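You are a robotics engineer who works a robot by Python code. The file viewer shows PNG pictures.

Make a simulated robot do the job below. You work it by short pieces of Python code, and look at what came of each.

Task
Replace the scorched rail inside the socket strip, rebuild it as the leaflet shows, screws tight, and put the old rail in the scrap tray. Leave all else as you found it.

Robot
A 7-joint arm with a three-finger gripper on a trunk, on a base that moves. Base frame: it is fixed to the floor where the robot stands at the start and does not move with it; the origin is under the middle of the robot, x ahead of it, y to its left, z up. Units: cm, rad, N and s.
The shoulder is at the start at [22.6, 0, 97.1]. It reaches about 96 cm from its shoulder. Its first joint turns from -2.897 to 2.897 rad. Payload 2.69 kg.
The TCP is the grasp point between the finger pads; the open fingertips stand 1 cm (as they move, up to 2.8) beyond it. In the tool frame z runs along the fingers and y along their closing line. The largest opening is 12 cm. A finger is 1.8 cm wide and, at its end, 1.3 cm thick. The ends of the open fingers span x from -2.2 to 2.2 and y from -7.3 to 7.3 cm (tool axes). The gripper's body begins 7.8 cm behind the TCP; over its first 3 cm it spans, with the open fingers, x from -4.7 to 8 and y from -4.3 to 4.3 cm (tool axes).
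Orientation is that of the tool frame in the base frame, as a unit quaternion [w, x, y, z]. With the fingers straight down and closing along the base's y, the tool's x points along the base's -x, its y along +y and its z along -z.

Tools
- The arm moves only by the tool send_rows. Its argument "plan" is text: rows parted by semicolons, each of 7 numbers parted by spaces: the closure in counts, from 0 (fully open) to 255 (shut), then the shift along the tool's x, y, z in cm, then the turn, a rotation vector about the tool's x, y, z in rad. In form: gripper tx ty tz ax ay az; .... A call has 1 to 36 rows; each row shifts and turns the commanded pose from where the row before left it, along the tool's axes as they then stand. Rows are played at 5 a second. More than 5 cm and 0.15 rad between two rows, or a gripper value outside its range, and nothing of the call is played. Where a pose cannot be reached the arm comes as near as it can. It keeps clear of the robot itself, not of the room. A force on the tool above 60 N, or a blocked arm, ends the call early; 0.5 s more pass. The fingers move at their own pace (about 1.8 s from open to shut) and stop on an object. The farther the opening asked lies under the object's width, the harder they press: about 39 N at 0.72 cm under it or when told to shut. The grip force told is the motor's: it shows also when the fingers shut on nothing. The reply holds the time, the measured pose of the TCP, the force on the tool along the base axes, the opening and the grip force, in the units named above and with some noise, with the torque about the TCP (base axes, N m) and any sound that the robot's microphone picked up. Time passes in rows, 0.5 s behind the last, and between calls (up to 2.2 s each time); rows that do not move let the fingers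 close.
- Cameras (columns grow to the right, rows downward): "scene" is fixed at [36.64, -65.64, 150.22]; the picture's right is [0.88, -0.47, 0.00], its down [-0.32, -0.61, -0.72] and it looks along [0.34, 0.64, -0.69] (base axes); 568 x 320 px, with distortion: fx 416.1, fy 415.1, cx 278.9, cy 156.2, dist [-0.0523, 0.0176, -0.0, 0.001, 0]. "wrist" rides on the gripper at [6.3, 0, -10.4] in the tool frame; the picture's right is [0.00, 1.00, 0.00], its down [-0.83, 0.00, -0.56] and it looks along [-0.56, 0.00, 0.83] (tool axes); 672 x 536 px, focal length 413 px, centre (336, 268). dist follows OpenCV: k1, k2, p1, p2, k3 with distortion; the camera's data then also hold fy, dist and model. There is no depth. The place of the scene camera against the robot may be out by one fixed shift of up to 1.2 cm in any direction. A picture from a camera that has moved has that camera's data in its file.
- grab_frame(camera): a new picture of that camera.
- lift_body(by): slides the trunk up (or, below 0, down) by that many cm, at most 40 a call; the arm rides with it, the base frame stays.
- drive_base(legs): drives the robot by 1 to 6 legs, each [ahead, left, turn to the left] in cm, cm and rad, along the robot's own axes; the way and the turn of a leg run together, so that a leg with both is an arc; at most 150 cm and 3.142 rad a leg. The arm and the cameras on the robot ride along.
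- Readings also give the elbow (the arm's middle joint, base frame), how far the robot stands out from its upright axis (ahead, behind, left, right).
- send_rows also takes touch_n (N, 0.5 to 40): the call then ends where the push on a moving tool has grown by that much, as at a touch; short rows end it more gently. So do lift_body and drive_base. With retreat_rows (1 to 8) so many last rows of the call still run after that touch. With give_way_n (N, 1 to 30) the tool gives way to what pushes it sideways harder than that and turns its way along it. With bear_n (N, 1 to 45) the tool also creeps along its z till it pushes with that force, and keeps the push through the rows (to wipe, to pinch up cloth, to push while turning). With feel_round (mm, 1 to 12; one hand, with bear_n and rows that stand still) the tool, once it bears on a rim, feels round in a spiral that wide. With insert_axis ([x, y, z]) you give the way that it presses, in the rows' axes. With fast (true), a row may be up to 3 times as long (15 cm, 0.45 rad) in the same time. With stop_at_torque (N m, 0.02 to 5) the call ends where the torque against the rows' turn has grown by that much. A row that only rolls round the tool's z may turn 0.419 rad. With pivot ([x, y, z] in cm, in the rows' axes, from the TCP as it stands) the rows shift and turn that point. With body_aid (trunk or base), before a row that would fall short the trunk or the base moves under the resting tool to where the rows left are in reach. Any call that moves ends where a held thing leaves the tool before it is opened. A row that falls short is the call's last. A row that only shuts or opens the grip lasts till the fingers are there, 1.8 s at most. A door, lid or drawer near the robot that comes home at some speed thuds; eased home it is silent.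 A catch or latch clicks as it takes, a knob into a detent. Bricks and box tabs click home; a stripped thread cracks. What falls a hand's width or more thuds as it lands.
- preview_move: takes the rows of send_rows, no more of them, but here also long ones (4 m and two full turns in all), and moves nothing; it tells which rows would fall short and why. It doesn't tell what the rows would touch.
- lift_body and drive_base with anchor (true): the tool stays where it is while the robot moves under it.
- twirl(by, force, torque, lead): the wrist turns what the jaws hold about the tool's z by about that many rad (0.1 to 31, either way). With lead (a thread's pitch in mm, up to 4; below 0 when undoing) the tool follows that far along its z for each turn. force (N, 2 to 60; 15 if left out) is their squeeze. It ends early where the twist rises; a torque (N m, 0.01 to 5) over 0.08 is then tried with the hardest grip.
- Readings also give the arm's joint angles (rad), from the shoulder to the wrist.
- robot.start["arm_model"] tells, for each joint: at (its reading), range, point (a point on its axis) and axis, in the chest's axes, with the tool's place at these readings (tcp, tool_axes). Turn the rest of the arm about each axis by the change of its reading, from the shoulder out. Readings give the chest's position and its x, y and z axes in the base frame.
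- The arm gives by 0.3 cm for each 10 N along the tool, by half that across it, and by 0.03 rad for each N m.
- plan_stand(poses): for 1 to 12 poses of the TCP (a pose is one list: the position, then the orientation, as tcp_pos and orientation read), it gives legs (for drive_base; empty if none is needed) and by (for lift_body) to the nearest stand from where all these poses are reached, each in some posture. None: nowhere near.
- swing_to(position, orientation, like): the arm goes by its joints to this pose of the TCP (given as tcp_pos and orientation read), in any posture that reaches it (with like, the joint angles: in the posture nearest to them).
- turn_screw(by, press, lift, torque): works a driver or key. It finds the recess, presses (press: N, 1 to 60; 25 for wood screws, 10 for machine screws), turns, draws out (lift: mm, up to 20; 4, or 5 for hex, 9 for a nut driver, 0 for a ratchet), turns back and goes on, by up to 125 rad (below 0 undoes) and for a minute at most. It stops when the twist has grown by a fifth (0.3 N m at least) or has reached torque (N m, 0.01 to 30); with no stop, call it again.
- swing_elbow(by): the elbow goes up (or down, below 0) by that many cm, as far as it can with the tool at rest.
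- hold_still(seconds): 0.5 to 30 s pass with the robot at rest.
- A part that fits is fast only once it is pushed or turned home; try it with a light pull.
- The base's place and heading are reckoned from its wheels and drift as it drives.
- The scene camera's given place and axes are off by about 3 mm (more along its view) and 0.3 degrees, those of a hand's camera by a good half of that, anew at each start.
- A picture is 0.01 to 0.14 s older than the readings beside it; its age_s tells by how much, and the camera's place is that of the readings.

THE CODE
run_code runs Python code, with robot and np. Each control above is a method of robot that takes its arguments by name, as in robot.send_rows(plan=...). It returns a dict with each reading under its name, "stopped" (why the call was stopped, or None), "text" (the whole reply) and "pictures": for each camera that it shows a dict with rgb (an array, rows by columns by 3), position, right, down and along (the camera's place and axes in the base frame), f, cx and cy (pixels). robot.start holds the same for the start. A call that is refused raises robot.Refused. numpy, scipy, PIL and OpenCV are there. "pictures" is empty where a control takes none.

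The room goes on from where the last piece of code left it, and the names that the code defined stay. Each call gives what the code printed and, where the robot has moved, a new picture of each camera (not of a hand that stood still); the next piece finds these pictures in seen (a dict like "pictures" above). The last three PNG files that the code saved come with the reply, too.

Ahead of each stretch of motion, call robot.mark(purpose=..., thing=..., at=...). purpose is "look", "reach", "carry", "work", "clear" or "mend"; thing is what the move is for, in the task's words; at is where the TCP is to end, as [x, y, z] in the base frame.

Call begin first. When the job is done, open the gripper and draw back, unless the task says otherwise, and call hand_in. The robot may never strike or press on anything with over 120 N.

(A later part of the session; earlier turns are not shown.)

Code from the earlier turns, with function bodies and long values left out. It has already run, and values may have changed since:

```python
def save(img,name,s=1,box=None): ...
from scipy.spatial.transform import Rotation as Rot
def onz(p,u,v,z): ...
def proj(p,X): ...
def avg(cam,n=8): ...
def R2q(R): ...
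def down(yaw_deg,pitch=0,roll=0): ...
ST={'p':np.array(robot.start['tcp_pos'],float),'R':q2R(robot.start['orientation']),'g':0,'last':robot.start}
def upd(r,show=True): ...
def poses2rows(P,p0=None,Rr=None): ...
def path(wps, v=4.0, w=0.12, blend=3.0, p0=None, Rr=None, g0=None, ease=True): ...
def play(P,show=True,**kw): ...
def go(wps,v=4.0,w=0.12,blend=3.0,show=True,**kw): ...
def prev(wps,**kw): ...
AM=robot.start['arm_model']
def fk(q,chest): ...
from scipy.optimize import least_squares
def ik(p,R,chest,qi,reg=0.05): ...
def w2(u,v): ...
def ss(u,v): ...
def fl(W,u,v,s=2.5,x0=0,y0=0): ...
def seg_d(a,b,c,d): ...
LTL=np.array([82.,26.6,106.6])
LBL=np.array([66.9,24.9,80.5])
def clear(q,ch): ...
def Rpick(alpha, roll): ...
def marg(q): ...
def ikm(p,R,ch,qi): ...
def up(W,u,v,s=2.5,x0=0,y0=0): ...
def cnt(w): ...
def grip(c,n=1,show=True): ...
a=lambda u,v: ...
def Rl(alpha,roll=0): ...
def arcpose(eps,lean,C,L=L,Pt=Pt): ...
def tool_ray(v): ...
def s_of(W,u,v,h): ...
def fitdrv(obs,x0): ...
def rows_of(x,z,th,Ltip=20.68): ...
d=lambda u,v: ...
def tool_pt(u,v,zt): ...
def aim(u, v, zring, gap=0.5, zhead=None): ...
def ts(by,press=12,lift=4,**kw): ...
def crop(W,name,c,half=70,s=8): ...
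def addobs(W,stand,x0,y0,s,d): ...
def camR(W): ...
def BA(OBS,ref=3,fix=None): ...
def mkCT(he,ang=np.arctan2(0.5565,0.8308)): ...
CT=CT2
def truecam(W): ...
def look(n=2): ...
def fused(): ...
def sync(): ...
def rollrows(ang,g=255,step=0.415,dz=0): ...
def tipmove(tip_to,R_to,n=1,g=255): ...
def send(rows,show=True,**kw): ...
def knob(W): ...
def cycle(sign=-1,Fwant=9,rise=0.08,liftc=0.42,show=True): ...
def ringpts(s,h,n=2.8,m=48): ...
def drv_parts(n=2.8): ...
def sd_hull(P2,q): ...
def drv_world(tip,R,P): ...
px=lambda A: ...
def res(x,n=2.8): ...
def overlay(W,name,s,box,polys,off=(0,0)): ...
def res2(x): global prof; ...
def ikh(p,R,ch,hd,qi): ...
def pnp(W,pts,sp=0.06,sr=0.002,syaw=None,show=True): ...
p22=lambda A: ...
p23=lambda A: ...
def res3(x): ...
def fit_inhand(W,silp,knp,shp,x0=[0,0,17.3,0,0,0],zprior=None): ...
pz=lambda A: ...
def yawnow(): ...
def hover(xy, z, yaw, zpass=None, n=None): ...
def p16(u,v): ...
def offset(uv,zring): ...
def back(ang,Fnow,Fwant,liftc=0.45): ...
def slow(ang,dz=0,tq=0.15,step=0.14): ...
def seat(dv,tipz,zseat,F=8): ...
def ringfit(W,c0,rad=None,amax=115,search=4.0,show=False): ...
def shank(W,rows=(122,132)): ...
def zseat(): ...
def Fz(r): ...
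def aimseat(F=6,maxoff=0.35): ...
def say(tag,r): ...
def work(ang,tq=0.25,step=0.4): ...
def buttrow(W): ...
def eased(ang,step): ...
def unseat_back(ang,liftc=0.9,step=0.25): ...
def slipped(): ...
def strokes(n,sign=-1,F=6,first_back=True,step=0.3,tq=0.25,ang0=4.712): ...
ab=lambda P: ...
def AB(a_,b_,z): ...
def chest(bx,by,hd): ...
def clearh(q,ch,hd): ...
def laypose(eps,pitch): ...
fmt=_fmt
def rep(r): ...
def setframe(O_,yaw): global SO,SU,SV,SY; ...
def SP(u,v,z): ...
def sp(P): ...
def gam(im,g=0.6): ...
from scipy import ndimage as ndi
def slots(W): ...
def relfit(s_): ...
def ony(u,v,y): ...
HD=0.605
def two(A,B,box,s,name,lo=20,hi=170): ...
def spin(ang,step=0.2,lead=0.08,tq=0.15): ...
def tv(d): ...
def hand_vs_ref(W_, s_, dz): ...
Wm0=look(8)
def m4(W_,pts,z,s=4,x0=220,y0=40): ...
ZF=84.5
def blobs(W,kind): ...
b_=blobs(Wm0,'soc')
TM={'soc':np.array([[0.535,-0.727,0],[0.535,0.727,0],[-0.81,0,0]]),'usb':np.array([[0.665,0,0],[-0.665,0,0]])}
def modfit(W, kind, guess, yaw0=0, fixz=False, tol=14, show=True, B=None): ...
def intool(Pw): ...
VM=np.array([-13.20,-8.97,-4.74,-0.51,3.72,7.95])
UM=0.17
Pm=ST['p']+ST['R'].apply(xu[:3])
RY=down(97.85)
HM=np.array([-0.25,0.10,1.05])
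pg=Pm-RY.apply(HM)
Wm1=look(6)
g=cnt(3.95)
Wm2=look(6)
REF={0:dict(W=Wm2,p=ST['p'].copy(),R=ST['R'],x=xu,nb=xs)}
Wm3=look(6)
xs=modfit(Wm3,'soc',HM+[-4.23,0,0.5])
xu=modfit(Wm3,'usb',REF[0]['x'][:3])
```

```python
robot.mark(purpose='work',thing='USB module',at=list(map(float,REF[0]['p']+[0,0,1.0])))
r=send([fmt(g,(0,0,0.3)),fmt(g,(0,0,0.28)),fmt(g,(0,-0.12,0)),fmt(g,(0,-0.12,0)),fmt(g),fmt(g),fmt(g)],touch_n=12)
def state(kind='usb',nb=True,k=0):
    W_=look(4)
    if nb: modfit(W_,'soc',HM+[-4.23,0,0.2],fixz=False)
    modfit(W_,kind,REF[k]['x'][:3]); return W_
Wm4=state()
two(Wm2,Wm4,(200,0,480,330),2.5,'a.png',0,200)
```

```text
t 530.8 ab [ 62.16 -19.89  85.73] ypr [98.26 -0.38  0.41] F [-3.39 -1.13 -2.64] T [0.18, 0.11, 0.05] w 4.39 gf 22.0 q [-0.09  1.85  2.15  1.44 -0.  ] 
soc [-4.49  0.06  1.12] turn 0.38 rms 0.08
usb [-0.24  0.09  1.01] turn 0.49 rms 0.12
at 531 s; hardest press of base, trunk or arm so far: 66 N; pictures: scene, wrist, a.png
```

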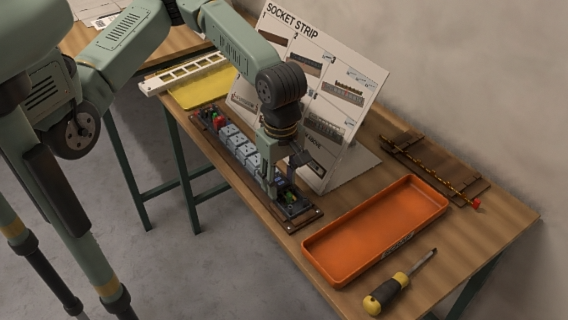

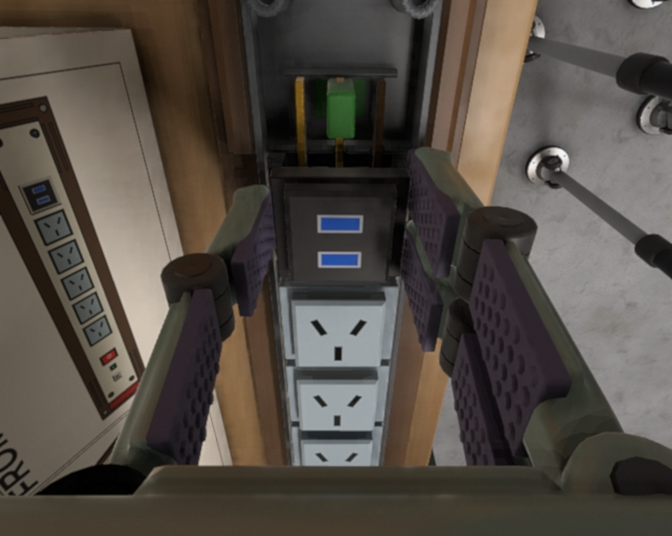

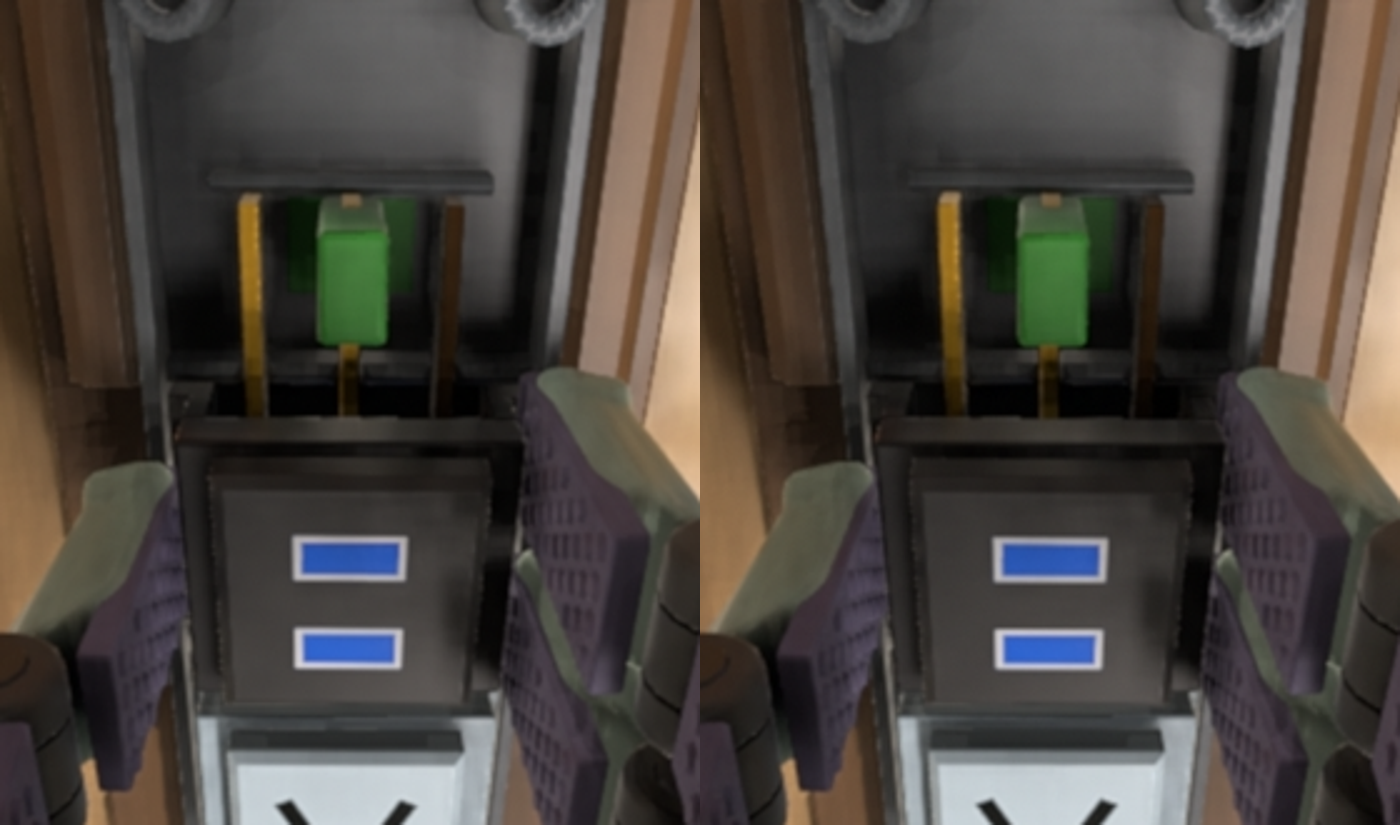

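```python
r=send([fmt(g,(0,-0.08,0.06)),fmt(g,(0,-0.10,0)),fmt(g),fmt(g),fmt(g)],touch_n=15)
r=send([fmt(g,(0,0,-0.15)),fmt(g,(0,0,-0.15)),fmt(g),fmt(g),fmt(g)],touch_n=15)
Wm5=state()
two(Wm4,Wm5,(200,0,480,330),2.5,'a.png',0,200)
```

```text
t 532.0 ab [ 62.2  -19.9   85.69] ypr [98.09 -0.4   0.75] F [-9.25 -0.47  0.23] T [0.12, 0.29, 0.09] w 4.39 gf 22.3 q [-0.09  1.85  2.14  1.44  0.  ] 
t 533.2 ab [ 62.19 -19.93  85.95] ypr [98.15 -0.14  0.99] F [-8.24 -0.6  -3.37] T [-0.03, 0.37, 0.07] w 4.39 gf 22.5 q [-0.09  1.85  2.14  1.44  0.01] 
   | heard: pop
soc [-4.47  0.15  1.27] turn 0.06 rms 0.10
usb [-0.24  0.09  1.01] turn 0.52 rms 0.11
at 533 s; hardest press of base, trunk or arm so far: 66 N; pictures: scene, wrist, a.png
```

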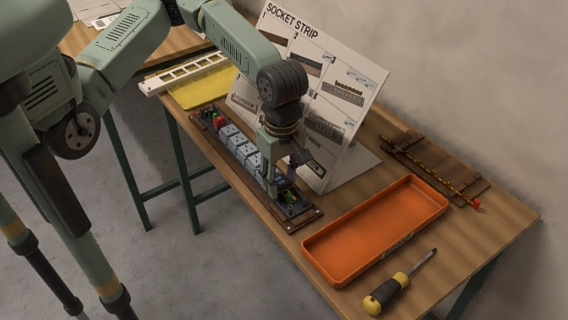

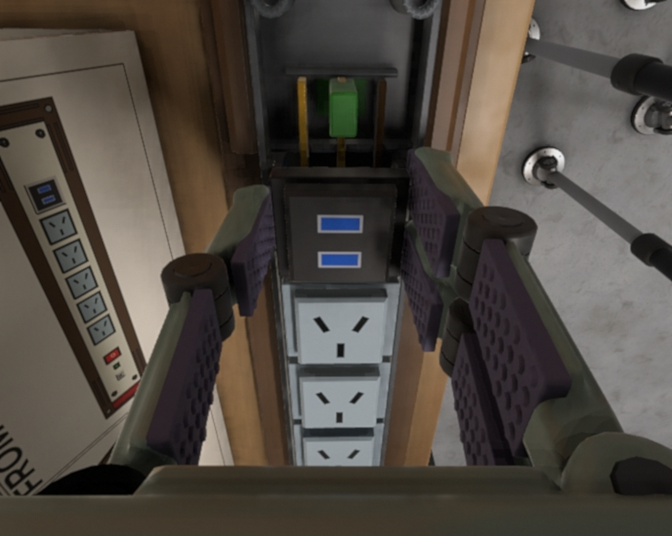

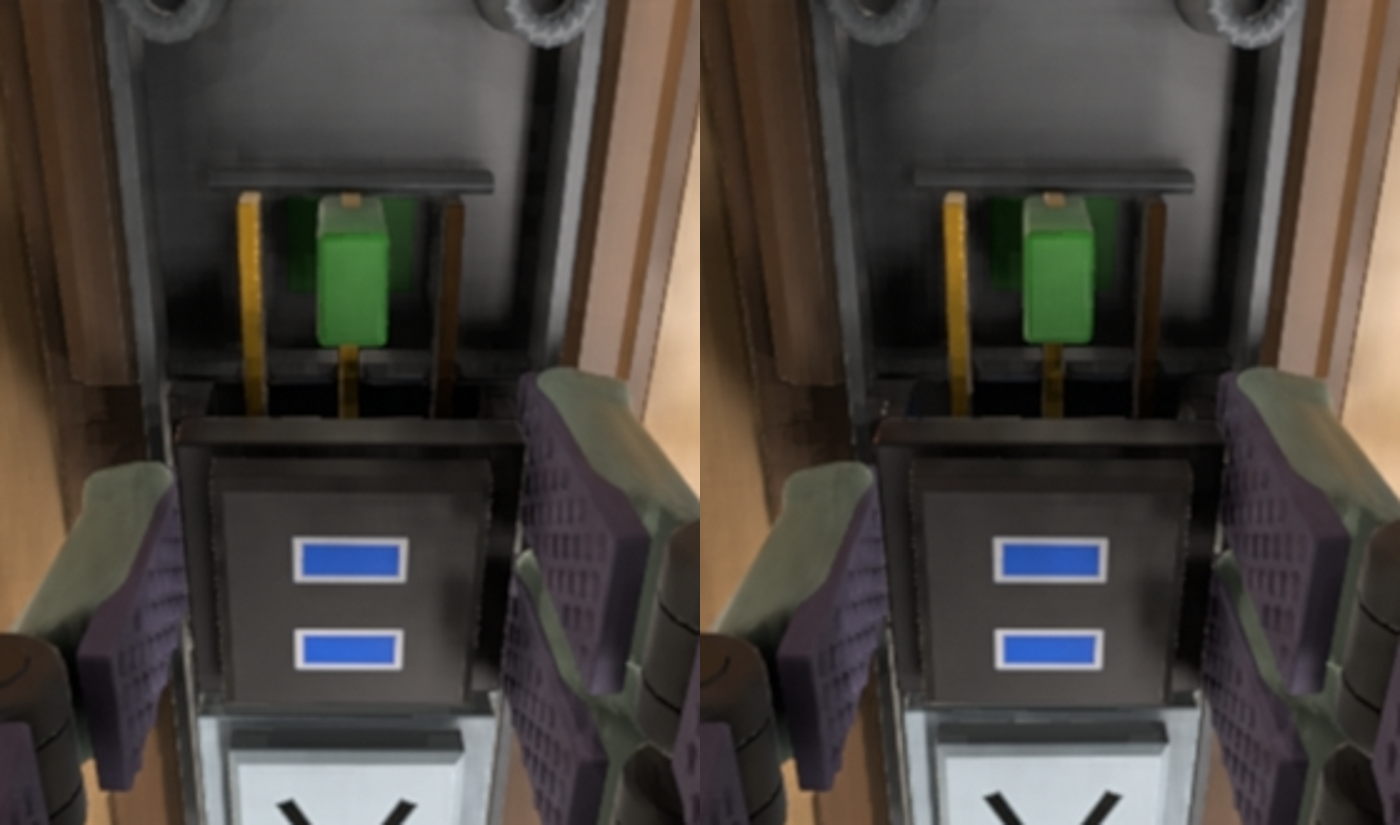

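```python
robot.mark(purpose='carry',thing='USB module',at=list(map(float,AB(84,25,85))))
r=send([fmt(g,(0,0.27,0)),fmt(g,(0,0,-0.3)),fmt(g,(0,0,-0.5)),fmt(g,(0,0,-0.7)),fmt(g,(0,0,-1.0)),fmt(g,(0,0,-1.0)),fmt(g),fmt(g)],touch_n=12)
Wm6=look(6); Sm6=avg('scene',12)
xs=modfit(Wm6,'soc',HM+[-4.23,0,3.7]); xu=modfit(Wm6,'usb',REF[0]['x'][:3])
save(gam(Wm6['rgb'],0.6),'a.png',4,(220,20,460,330))
save(gam(Sm6['rgb'],0.6),'s.png',12,(240,140,330,235))
```

```text
t 535.4 ab [ 62.26 -19.77  89.41] ypr [98.15 -0.15  0.28] F [ 0.11  0.2  -0.07] T [-0.02, -0.02, -0.01] w 4.39 gf 22.3 q [-0.11  1.89  2.13  1.48  0.02] 
soc [-15.26  -0.05  18.68] turn 18.92 rms 4.83
usb [-0.24  0.09  1.01] turn 0.48 rms 0.11
at 535 s; hardest press of base, trunk or arm so far: 66 N; pictures: scene, wrist, a.png, s.png
```

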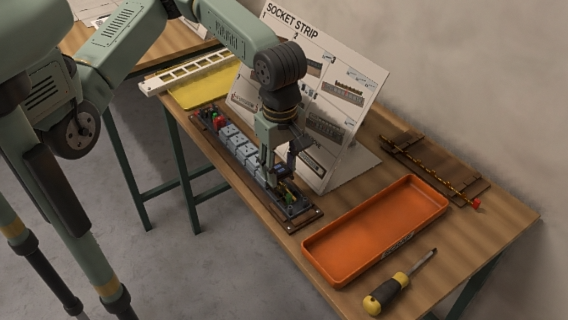

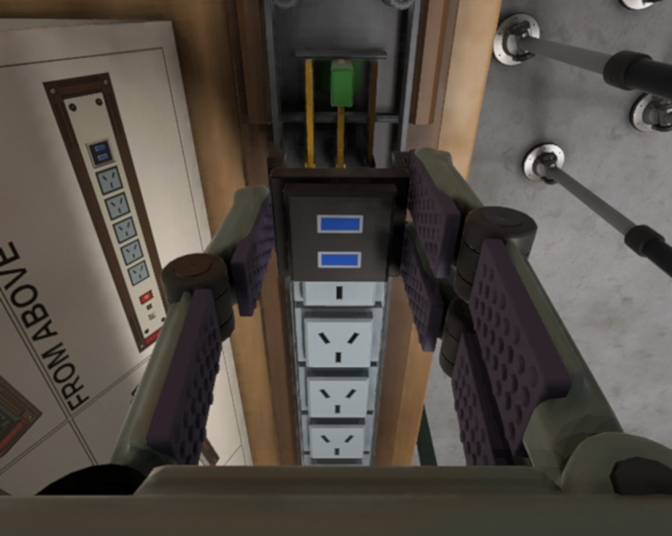

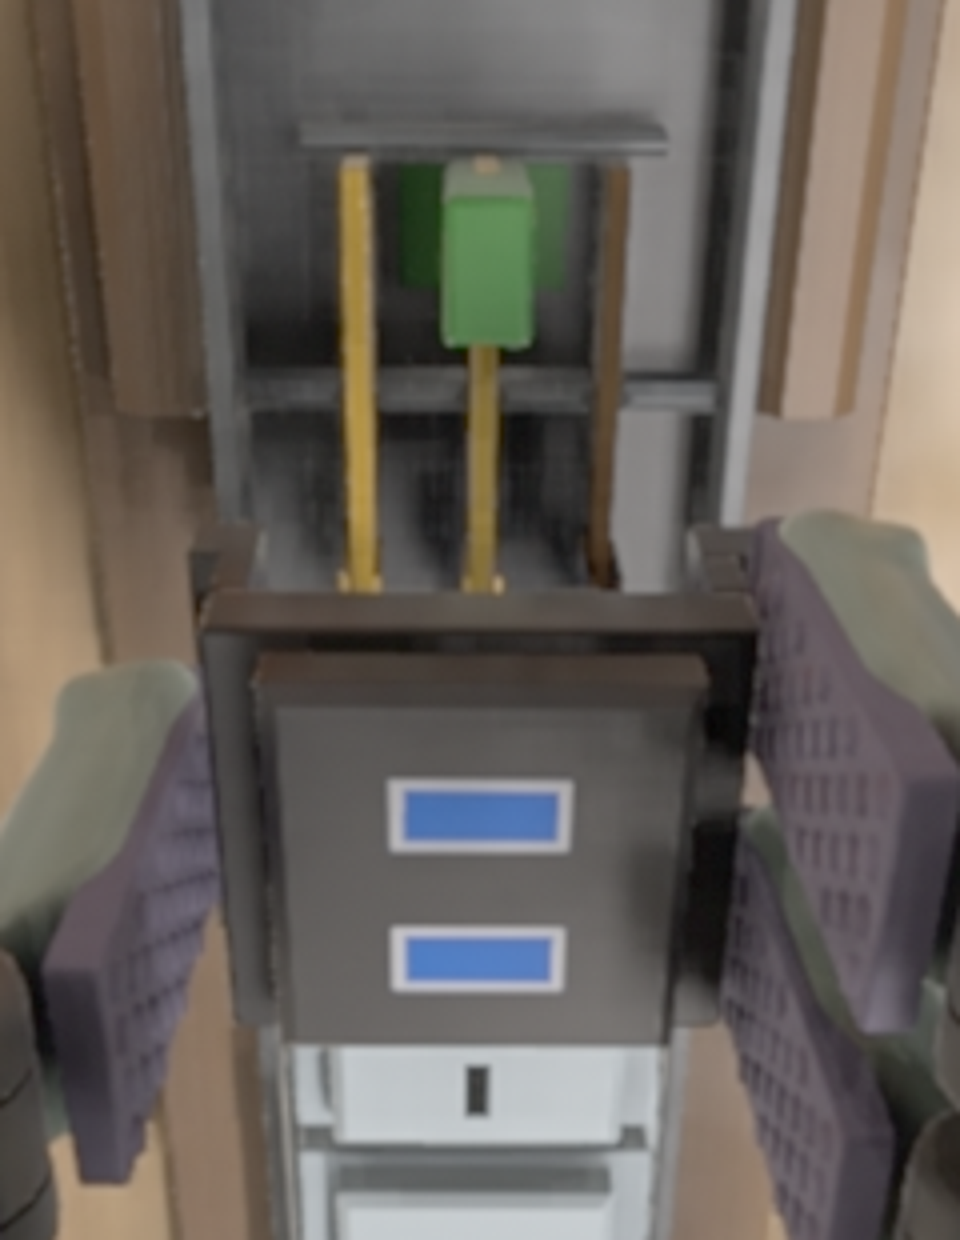

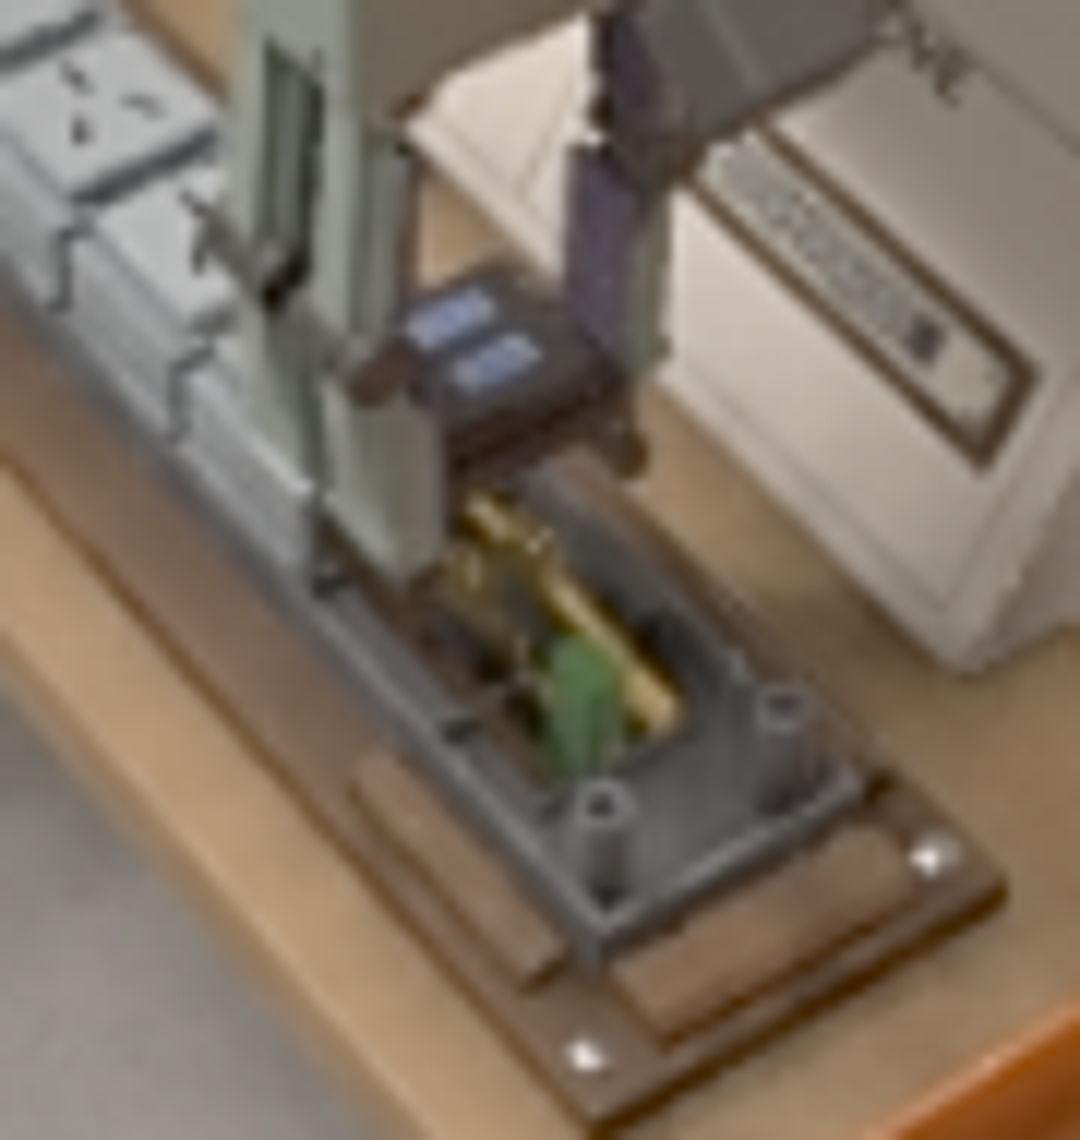

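```python
TA=[84.4,80.0,75.6,71.2,66.8,62.4]; TB=25.5; TY=14.0
def traypose(k,z): 
    R=down(TY); P=AB(TA[k],TB,0)-R.apply([HM[0],HM[1],0]); P[2]=z; return P,R
def wps_to_tray(k,zend):
    p0=ST['p']; P,R=traypose(k,zend); b0=ab(p0)[1]
    w=[(np.r_[p0[:2],90.4],None,None)] if p0[2]<90.0 else []
    y1=98-(98-TY)*0.62
    w+=[(AB(62.3,16,90.4),down(y1),None)]
    if TA[k]>69: w+=[(AB(66.5,TB,89.3),down(TY+12),None)]
    w+=[(np.r_[P[:2],87.3],R,None),(P,R,None)]
    return w
w_=wps_to_tray(0,85.5); prev(w_,v=4.5,w=0.14,blend=2.5)
q=np.array(ST['last']['joint angles']); CH=np.array(ST['last']['chest position'])
for pp,RR,_ in path(w_,4.5,0.14,2.5):
    q,e=ikh(pp,RR,CH,HD,q); cam=pp+RR.apply([8.5,0,-10.4])
    print(np.round(ab(pp),1),np.round(q,2),e,np.round(clearh(q,CH,HD),1),'cam %.1f'%seg_d(cam,cam+[0,0,1],LTL,LBL))
```

```text
17 rows
every row is in reach
Traceback (most recent call last):
  File "code50", line 20, in ikh
    Rz=Rot.from_euler('z',-hd); q,e=ikm(Rz.apply(np.array(p)-ch)+ch,Rz*R,ch,qi); return q,round(e,2)
                                    ~~~^^^^^^^^^^^^^^^^^^^^^^^^^^^^^^^^^^^^^^^^
  File "code13", line 7, in ikm
    s=least_squares(f,np.clip(qi,QR[:,0]+1e-3,QR[:,1]-1e-3),bounds=(QR[:,0],QR[:,1])); return s.x,np.linalg.norm(s.fun[:6])
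  File "code13", line 5, in f
    pp,RR,_=fk(q,ch); m=np.minimum(q-QR[:,0],QR[:,1]-q)
            ~~^^^^^^
  File "code5", line 11, in fk
    return R@np.array(AM['tcp'])+t+chest, Rot.from_matrix(R@TA), np.array(pts)
                                                          ~^~~
ValueError: matmul: Input operand 1 has a mismatch in its core dimension 0, with gufunc signature (n?,k),(k,m?)->(n?,m?) (size 6 is different from 3)
at 535 s; hardest press of base, trunk or arm so far: 66 N; pictures: scene, wrist
```

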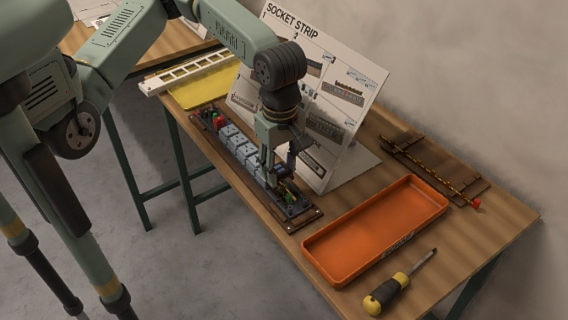

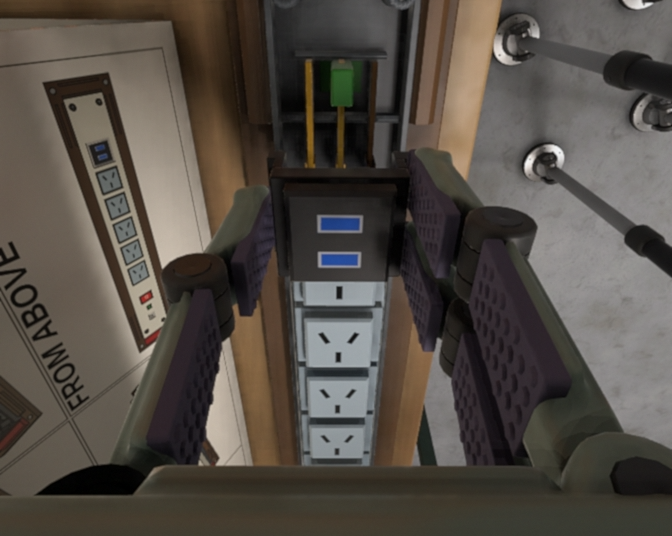

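```python
TRA=list(TA); TA=np.array(AM['tool_axes']).T
def traypose(k,z): 
    R=down(TY); P=AB(TRA[k],TB,0)-R.apply([HM[0],HM[1],0]); P[2]=z; return P,R
def wps_to_tray(k,zend):
    p0=ST['p']; P,R=traypose(k,zend)
    w=[(np.r_[p0[:2],90.4],None,None)] if p0[2]<90.0 else []
    w+=[(AB(62.3,16,90.4),down(98-(98-TY)*0.62),None)]
    if TRA[k]>69: w+=[(AB(66.5,TB,89.3),down(TY+12),None)]
    w+=[(np.r_[P[:2],87.3],R,None),(P,R,None)]
    return w
q=np.array(ST['last']['joint angles']); CH=np.array(ST['last']['chest position'])
print(ikh(ST['p'],ST['R'],CH,HD,q),q)
for pp,RR,_ in path(w_,4.5,0.14,2.5):
    q,e=ikh(pp,RR,CH,HD,q); cam=pp+RR.apply([8.5,0,-10.4])
    print(np.round(ab(pp),1),np.round(q,2),e,np.round(clearh(q,CH,HD),1),'cam %.1f'%seg_d(cam,cam+[0,0,1],LTL,LBL))
```

```text
(array([-0.11,  1.86,  1.46,  2.13,  1.26,  1.51,  0.01]), np.float64(0.0)) [-0.11  1.89  1.48  2.13  1.25  1.48  0.02]
[ 62.3 -18.6  90.4] [-0.14  1.86  1.43  2.14  1.24  1.53  0.06] 0.0 [27.4 23.3 16.7] cam 46.3
[ 62.3 -14.3  90.4] [-0.27  1.83  1.4   2.2   1.25  1.56  0.23] 0.0 [29.3 23.4 19. ] cam 42.5
[ 62.3 -10.   90.4] [-0.4   1.8   1.36  2.24  1.26  1.59  0.42] 0.0 [31.9 23.4 21.9] cam 38.9
[62.3 -5.7 90.4] [-0.53  1.76  1.34  2.27  1.27  1.63  0.62] 0.0 [34.9 23.4 22.3] cam 35.3
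[62.3 -1.3 90.4] [-0.65  1.72  1.32  2.29  1.29  1.66  0.83] 0.0 [37.9 23.5 22.3] cam 31.9
[62.3  3.  90.4] [-0.76  1.68  1.3   2.28  1.31  1.7   1.06] 0.0 [40.7 23.5 20.1] cam 28.8
[62.3  7.3 90.4] [-0.87  1.68  1.3   2.26  1.32  1.71  1.3 ] 0.0 [43.4 23.5 17.5] cam 26.1
[62.3 11.6 90.4] [-0.97  1.68  1.31  2.23  1.33  1.71  1.54] 0.0 [45.4 23.5 15.8] cam 24.1
[62.5 15.8 90.3] [-1.05  1.68  1.33  2.18  1.34  1.71  1.78] 0.0 [46.8 22.9 14.9] cam 22.7
[63.9 19.6 90. ] [-1.07  1.67  1.35  2.08  1.37  1.71  2.04] 0.0 [47.1 21.8 14. ] cam 21.2
[65.5 23.3 89.6] [-1.07  1.67  1.38  1.98  1.41  1.71  2.28] 0.0 [47.  21.2 13.9] cam 20.4
[68.2 25.4 89.1] [-1.02  1.66  1.4   1.86  1.44  1.71  2.45] 0.0 [46.  19.7 13.2] cam 19.0
[72.4 25.5 88.6] [-0.9   1.66  1.43  1.72  1.46  1.7   2.53] 0.0 [43.7 16.4 10.9] cam 15.7
[76.7 25.4 88.1] [-0.79  1.66  1.45  1.57  1.48  1.69  2.62] 0.0 [40.8 13.4  9.5] cam 12.6
[81.  25.4 87.7] [-0.67  1.63  1.44  1.4   1.53  1.71  2.72] 0.0 [36.8 11.1  9.4] cam 10.1
[84.1 25.4 86.9] [-0.57  1.62  1.44  1.26  1.57  1.71  2.81] 0.0 [33.6 10.2  9.4] cam 8.9
[84.2 25.4 85.5] [-0.58  1.6   1.46  1.27  1.57  1.68  2.81] 0.0 [33.4  9.7  9.4] cam 8.7
at 535 s; hardest press of base, trunk or arm so far: 66 N; pictures: none, as the robot has not moved
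```

```python
TY=13.0
def traypose(k,z): 
    R=down(TY); P=AB(TRA[k],25.0+(TRA[k]-62.4)*0.1,0)-R.apply([HM[0],HM[1],0]); P[2]=z; return P,R
robot.mark(purpose='carry',thing='USB module',at=list(map(float,traypose(0,84.7)[0])))
r=go(wps_to_tray(0,85.7),v=4.5,w=0.14,blend=2.5,show=False); sync(); rep(r)
r=send([fmt(g,(0,0,0.25))]*7,touch_n=2.5)
r=robot.hold_still(seconds=0.5); print(r['mean force'],r['tcp_pos'])
Wt0=look(4); xu=modfit(Wt0,'usb',REF[0]['x'][:3])
```

```text
t 539.4 ab [84.36 27.09 85.44] ypr [13.08 -0.16 -0.37] F [-0.4  0.4 -0.4] T [-0.03, -0.04, 0.01] w 4.39 gf 23.2 q [-0.58  1.64  1.22  1.65  2.88] 
t 540.9 ab [84.48 26.96 84.7 ] ypr [13.11 -0.12 -0.38] F [-0.2 -0.3  0.8] T [0.03, -0.02, 0.0] w 4.39 gf 22.9 q [-0.57  1.63  1.22  1.64  2.88] stopped in row 5: the force on the tool changed by as much as was asked; the commanded pose now lies on the row's line, as far along as the tool got
[-0.16, -0.08, 0.2] [80.36, 37.44, 84.71]
usb [-0.24  0.08  1.01] turn 0.61 rms 0.12
at 541 s; hardest press of base, trunk or arm so far: 66 N; pictures: scene, wrist
```

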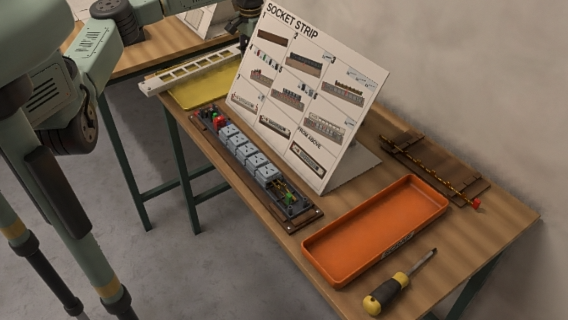

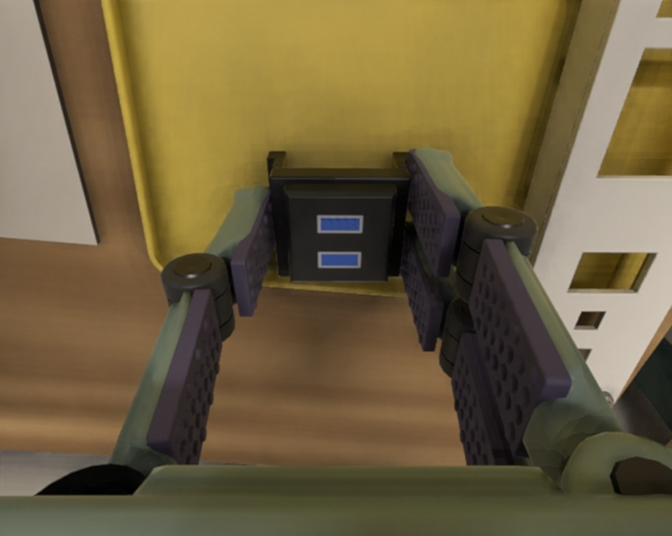

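```python
SET={}
def release_in_tray(k,kind):
    robot.mark(purpose='clear',thing=NAMES[k],at=list(map(float,ST['p']+[0,0,3])))
    send([fmt(ST['g'],(0,0,0.03)),fmt(cnt(5.3))],show=False); ST['g']=cnt(5.3)
    W_=look(3); x=modfit(W_,kind,REF[k]['x'][:3]); SET[k]=dict(p=ST['p'].copy(),R=ST['R'],x=x,P=ST['p']+ST['R'].apply(x[:3]),W=W_)
NAMES=['USB module','socket 5','socket 4','socket 3','socket 2','socket 1']
def seatpose(k,z): 
    P=SP(UM,VM[k],0)-RY.apply([HM[0],HM[1],0]); P[2]=z; return P
def wps_to_strip(k,zend,zc=89.0):
    p0=ST['p']; a0=ab(p0)[0]
    w=[(np.r_[p0[:2],87.6],None,None)]
    if a0>69: w+=[(AB(66.5,25.5,zc),down(TY+12),None)]
    w+=[(AB(62.3,16,zc+0.3),down(TY+(98-TY)*0.38),None),(seatpose(k,max(zc,zend)),RY,None)]
    if zend<zc-0.05: w+=[(seatpose(k,zend),RY,None)]
    return w
release_in_tray(0,'usb')
robot.mark(purpose='reach',thing=NAMES[1],at=list(map(float,seatpose(1,85.55))))
r=go(wps_to_strip(1,87.6,88.8),v=4.5,w=0.14,blend=2.0,show=False); sync(); rep(r)
Wm7=look(6); xs=modfit(Wm7,'soc',intool(SP(UM,VM[1],ZF))); print(sp(ST['p']+ST['R'].apply(xs[:3])))
save(gam(Wm7['rgb'],0.6),'a.png',4,(220,0,460,300))
```

```text
usb [-0.26  0.01  1.01] turn 0.01 rms 0.04
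t 545.8 ab [ 62.01 -15.44  87.54] ypr [97.53 -0.23  0.2 ] F [-0.6  0.2  0.8] T [0.01, 0.03, -0.02] w 5.36 gf 0.0 q [-0.24  1.86  2.21  1.48  0.07] 
soc [-0.07 -0.06  3.03] turn -0.17 rms 0.03
[ 0.08 -8.96 84.51]
at 546 s; hardest press of base, trunk or arm so far: 66 N; pictures: scene, wrist, a.png
```

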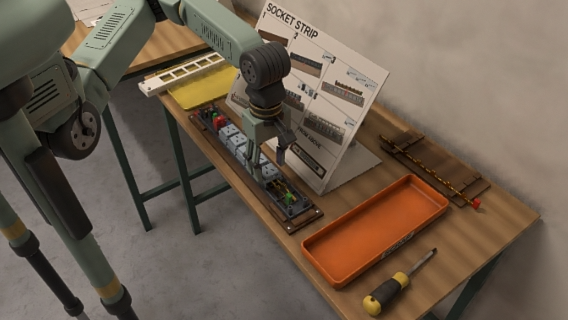

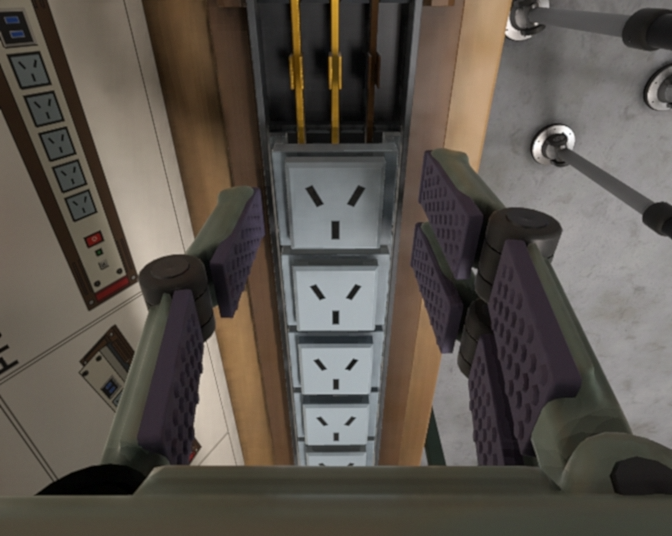

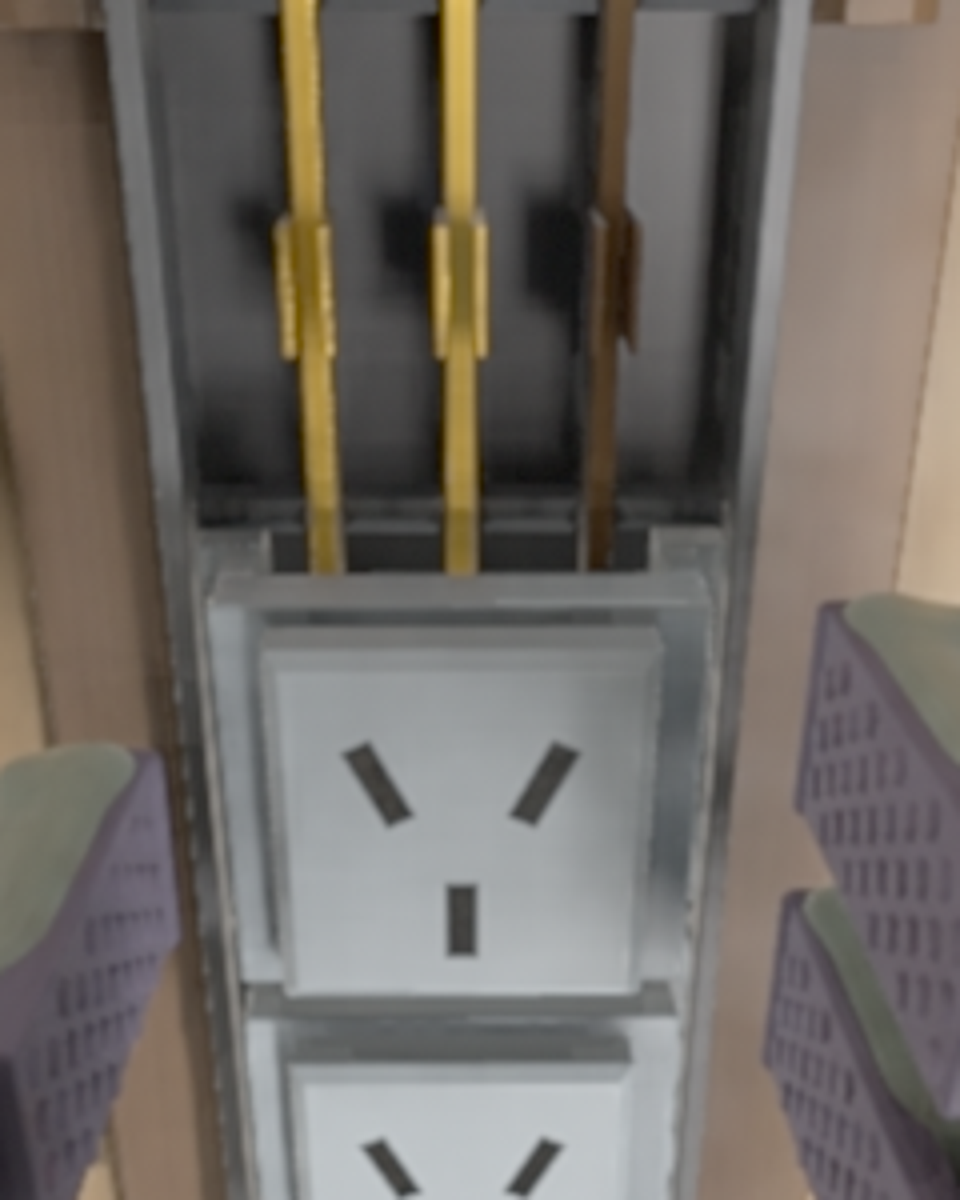

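```python
def heard(r): return [l for l in r['text'].split('\n') if 'heard' in l]
def take_module(k,xs,lean=0.33):
    Pm=ST['p']+ST['R'].apply(xs[:3]); pg=Pm-RY.apply(HM); go_=cnt(5.3); g=cnt(3.95)
    r=send(poses2rows([(pg+[0,0,1.1],RY,go_),(pg+[0,0,0.35],RY,go_),(pg,RY,go_)])+[fmt(g)]*3,touch_n=6); ST['g']=g
    W_=look(4); x=modfit(W_,'soc',HM); nb=modfit(W_,'soc',HM+[-4.23,0,0]) if k<5 else None
    REF[k]=dict(W=W_,p=ST['p'].copy(),R=ST['R'],x=x,nb=nb)
    if r['stopped'] or abs(r['gripper_width']-4.39)>0.12: print('CHECK'); return None
    robot.mark(purpose='work',thing=NAMES[k],at=list(map(float,pg+[0,0,0.4])))
    r=send([fmt(g,(0,-lean*0.6,0)),fmt(g,(0,-lean*0.4,0)),fmt(g,(0,0,-0.18)),fmt(g,(0,0,-0.2)),fmt(g),fmt(g)])
    return r
r=take_module(1,xs)
W_=look(4); modfit(W_,'soc',HM); modfit(W_,'soc',HM+[-4.23,0,0.2])
```

```text
t 548.0 ab [ 62.15 -15.72  85.7 ] ypr [97.88  0.27  0.1 ] F [-3.63 -0.56  0.73] T [0.01, 0.05, -0.01] w 4.4 gf 18.5 q [-0.23  1.84  2.22  1.45  0.06] 
soc [-0.33  0.07  1.14] turn 0.29 rms 0.03
soc [-4.51  0.06  1.09] turn 0.23 rms 0.03
t 549.3 ab [ 62.24 -15.74  85.88] ypr [97.95  0.26  0.71] F [-6.95 -1.43 -1.76] T [-0.08, 0.32, 0.04] w 4.4 gf 18.9 q [-0.23  1.84  2.2   1.46  0.07] 
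   | heard: pop
soc [-0.33  0.08  1.14] turn 0.26 rms 0.03
soc [-4.5   0.16  1.34] turn -0.10 rms 0.08
at 549 s; hardest press of base, trunk or arm so far: 66 N; pictures: scene, wrist
```

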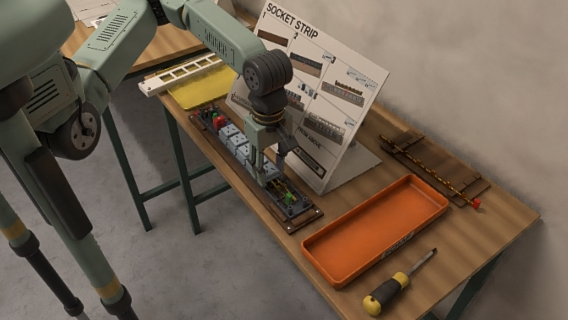

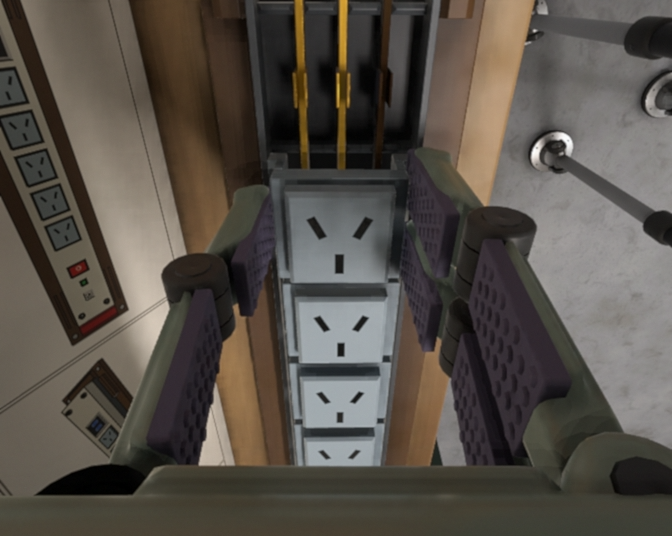

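```python
def lift_and_set(k,ease=0.3):
    g=ST['g']; zc=83.69+REF[k]['x'][2]
    robot.mark(purpose='carry',thing=NAMES[k],at=list(map(float,traypose(k,zc)[0])))
    r=send([fmt(g,(0,ease,0)),fmt(g,(0,0,-0.4)),fmt(g,(0,0,-0.7)),fmt(g,(0,0,-1.0))],touch_n=12)
    if r['stopped'] or r['wrist_force'][2]<-2.0: print('CHECK lift'); return False
    r=go(wps_to_tray(k,zc+3.7 if False else 87.0),v=4.5,w=0.14,blend=2.0,show=False); sync(); rep(r)
    # aim from the neighbour already in the tray
    P,R=traypose(k,zc+0.45)
    r=send(poses2rows([(P+[0,0,0.7],R,g),(P,R,g)])+[fmt(g,(0,0,0.2))]*4,touch_n=2.5)
    if abs(ST['p'][2]-zc)>0.3: print('CHECK set',zc); return False
    return True
ok=lift_and_set(1)
W_=look(3); save(gam(W_['rgb'],0.7),'w.png',1.5)
```

```text
t 550.8 ab [ 62.34 -15.74  88.06] ypr [97.99  0.24 -0.15] F [ 0.6 -0.2  0.1] T [0.03, -0.01, 0.02] w 4.4 gf 18.5 q [-0.24  1.86  2.2   1.48  0.07] 
t 554.3 ab [79.68 26.68 87.04] ypr [12.76  0.07  0.21] F [ 0.1 -0.5  0.6] T [0.02, 0.0, 0.01] w 4.4 gf 18.6 q [-0.71  1.64  1.43  1.68  2.8 ] 
t 556.5 ab [79.9  26.59 84.75] ypr [13.28 -0.25 -0.27] F [ 0.6 -0.3  0. ] T [0.0, -0.01, -0.05] w 4.4 gf 18.7 q [-0.71  1.61  1.45  1.65  2.79] stopped in row 6: the force on the tool changed by as much as was asked; the commanded pose now lies on the row's line, as far along as the tool got
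at 556 s; hardest press of base, trunk or arm so far: 66 N; pictures: scene, wrist, w.png
```

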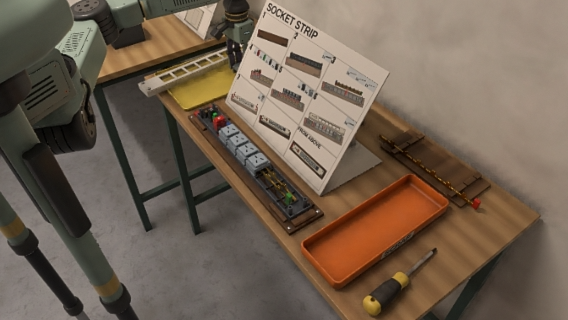

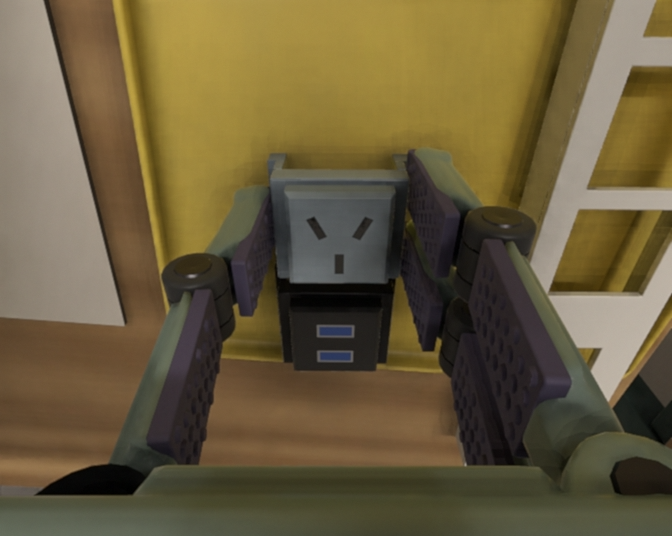

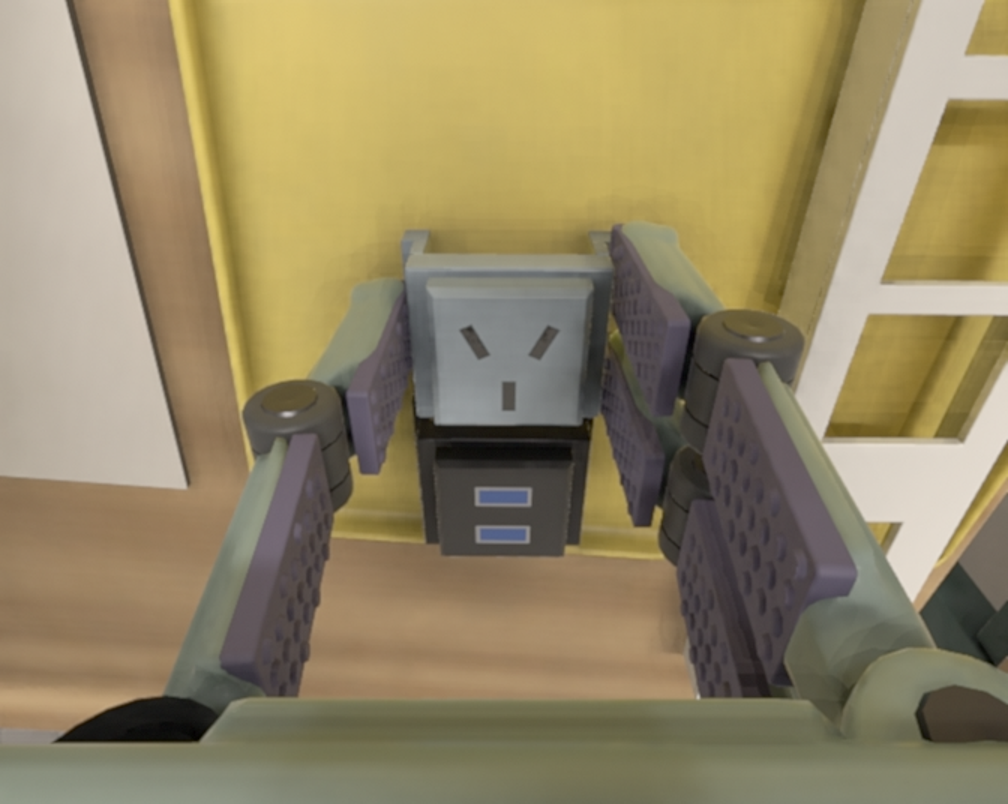

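```python
def cycle_out(k):
    release_in_tray(k-1,'soc')
    robot.mark(purpose='reach',thing=NAMES[k],at=list(map(float,seatpose(k,85.55))))
    r=go(wps_to_strip(k,87.6,88.8),v=4.5,w=0.14,blend=2.0,show=False); sync(); rep(r)
    W_=look(4); xs=modfit(W_,'soc',intool(SP(0.1,VM[k],ZF))); P=sp(ST['p']+ST['R'].apply(xs[:3])); print(P); HOV[k]=W_
    if np.linalg.norm(P-[0.12,VM[k],ZF])>0.35 or abs(xs[3])>0.03: print('CHECK aim'); return False
    r=take_module(k,xs)
    if r is None or not any('pop' in l for l in heard(r)): print('CHECK pop'); return False
    return lift_and_set(k)
HOV={1:Wm7}
for k in (2,3):
    ok=cycle_out(k)
    if not ok: break
print(k,ok)
save(gam(avg('scene',8)['rgb'],0.7),'s.png',6,(130,30,340,235))
```

```text
soc [-0.35  0.08  1.18] turn 0.56 rms 0.05
t 560.6 ab [ 62.08 -11.43  87.77] ypr [97.64 -0.05 -0.02] F [ 0.   0.  -0.1] T [0.03, 0.03, 0.01] w 5.31 gf 0.1 q [-0.37  1.87  2.26  1.46  0.15] 
soc [-0.13  0.05  3.12] turn -0.04 rms 0.01
[ 0.09 -4.89 84.64]
t 563.0 ab [ 62.08 -11.48  85.51] ypr [98.05  0.15  0.01] F [-0.25  0.17  0.27] T [0.0, 0.02, -0.03] w 4.39 gf 21.9 q [-0.36  1.85  2.27  1.43  0.13] 
soc [-0.24  0.08  0.96] turn 0.49 rms 0.05
soc [-4.45  0.04  0.96] turn 0.52 rms 0.02
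t 564.2 ab [ 62.13 -11.58  85.81] ypr [98.11  0.11  0.59] F [-5.31 -0.92 -1.47] T [-0.06, 0.19, 0.03] w 4.39 gf 22.6 q [-0.35  1.85  2.26  1.44  0.14] 
   | heard: pop
t 565.7 ab [ 62.09 -11.5   88.15] ypr [98.12  0.18 -0.02] F [-0.7  1.  -0.4] T [0.04, 0.0, 0.02] w 4.39 gf 22.7 q [-0.37  1.87  2.26  1.46  0.15] 
t 569.0 ab [75.43 26.15 86.98] ypr [13.21  0.09  0.12] F [ 0.6 -1.  -0.1] T [0.0, -0.04, 0.03] w 4.39 gf 22.4 q [-0.83  1.66  1.61  1.66  2.73] 
t 571.1 ab [75.48 26.14 84.65] ypr [12.79  0.04  0.17] F [ 0.4 -0.2  0.9] T [-0.01, 0.0, 0.01] w 4.39 gf 22.2 q [-0.83  1.63  1.62  1.63  2.73] stopped in row 6: the force on the tool changed by as much as was asked; the commanded pose now lies on the row's line, as far along as the tool got
soc [-0.25  0.08  0.98] turn 0.34 rms 0.03
t 575.0 ab [61.97 -7.13 87.59] ypr [97.88 -0.04  0.14] F [-0.4  0.7  0.4] T [0.01, 0.0, 0.0] w 5.3 gf 0.0 q [-0.51  1.89  2.29  1.44  0.26] 
soc [0.02 0.02 3.02] turn 0.04 rms 0.02
[ 0.05 -0.75 84.57]
t 577.3 ab [62.13 -7.38 85.68] ypr [97.7   0.36  0.11] F [-3.5  -0.76  0.08] T [0.0, 0.04, 0.05] w 4.41 gf 18.7 q [-0.49  1.87  2.31  1.41  0.25] 
soc [-0.27  0.08  1.06] turn -0.02 rms 0.05
soc [-4.48  0.08  1.04] turn -0.03 rms 0.05
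t 578.6 ab [62.02 -7.38 85.69] ypr [97.7   0.4   1.04] F [-8.55 -1.48 -5.76] T [-0.12, 0.42, 0.08] w 4.41 gf 18.0 q [-0.49  1.86  2.29  1.42  0.26] 
CHECK pop
3 False
at 579 s; hardest press of base, trunk or arm so far: 66 N; pictures: scene, wrist, s.png
```

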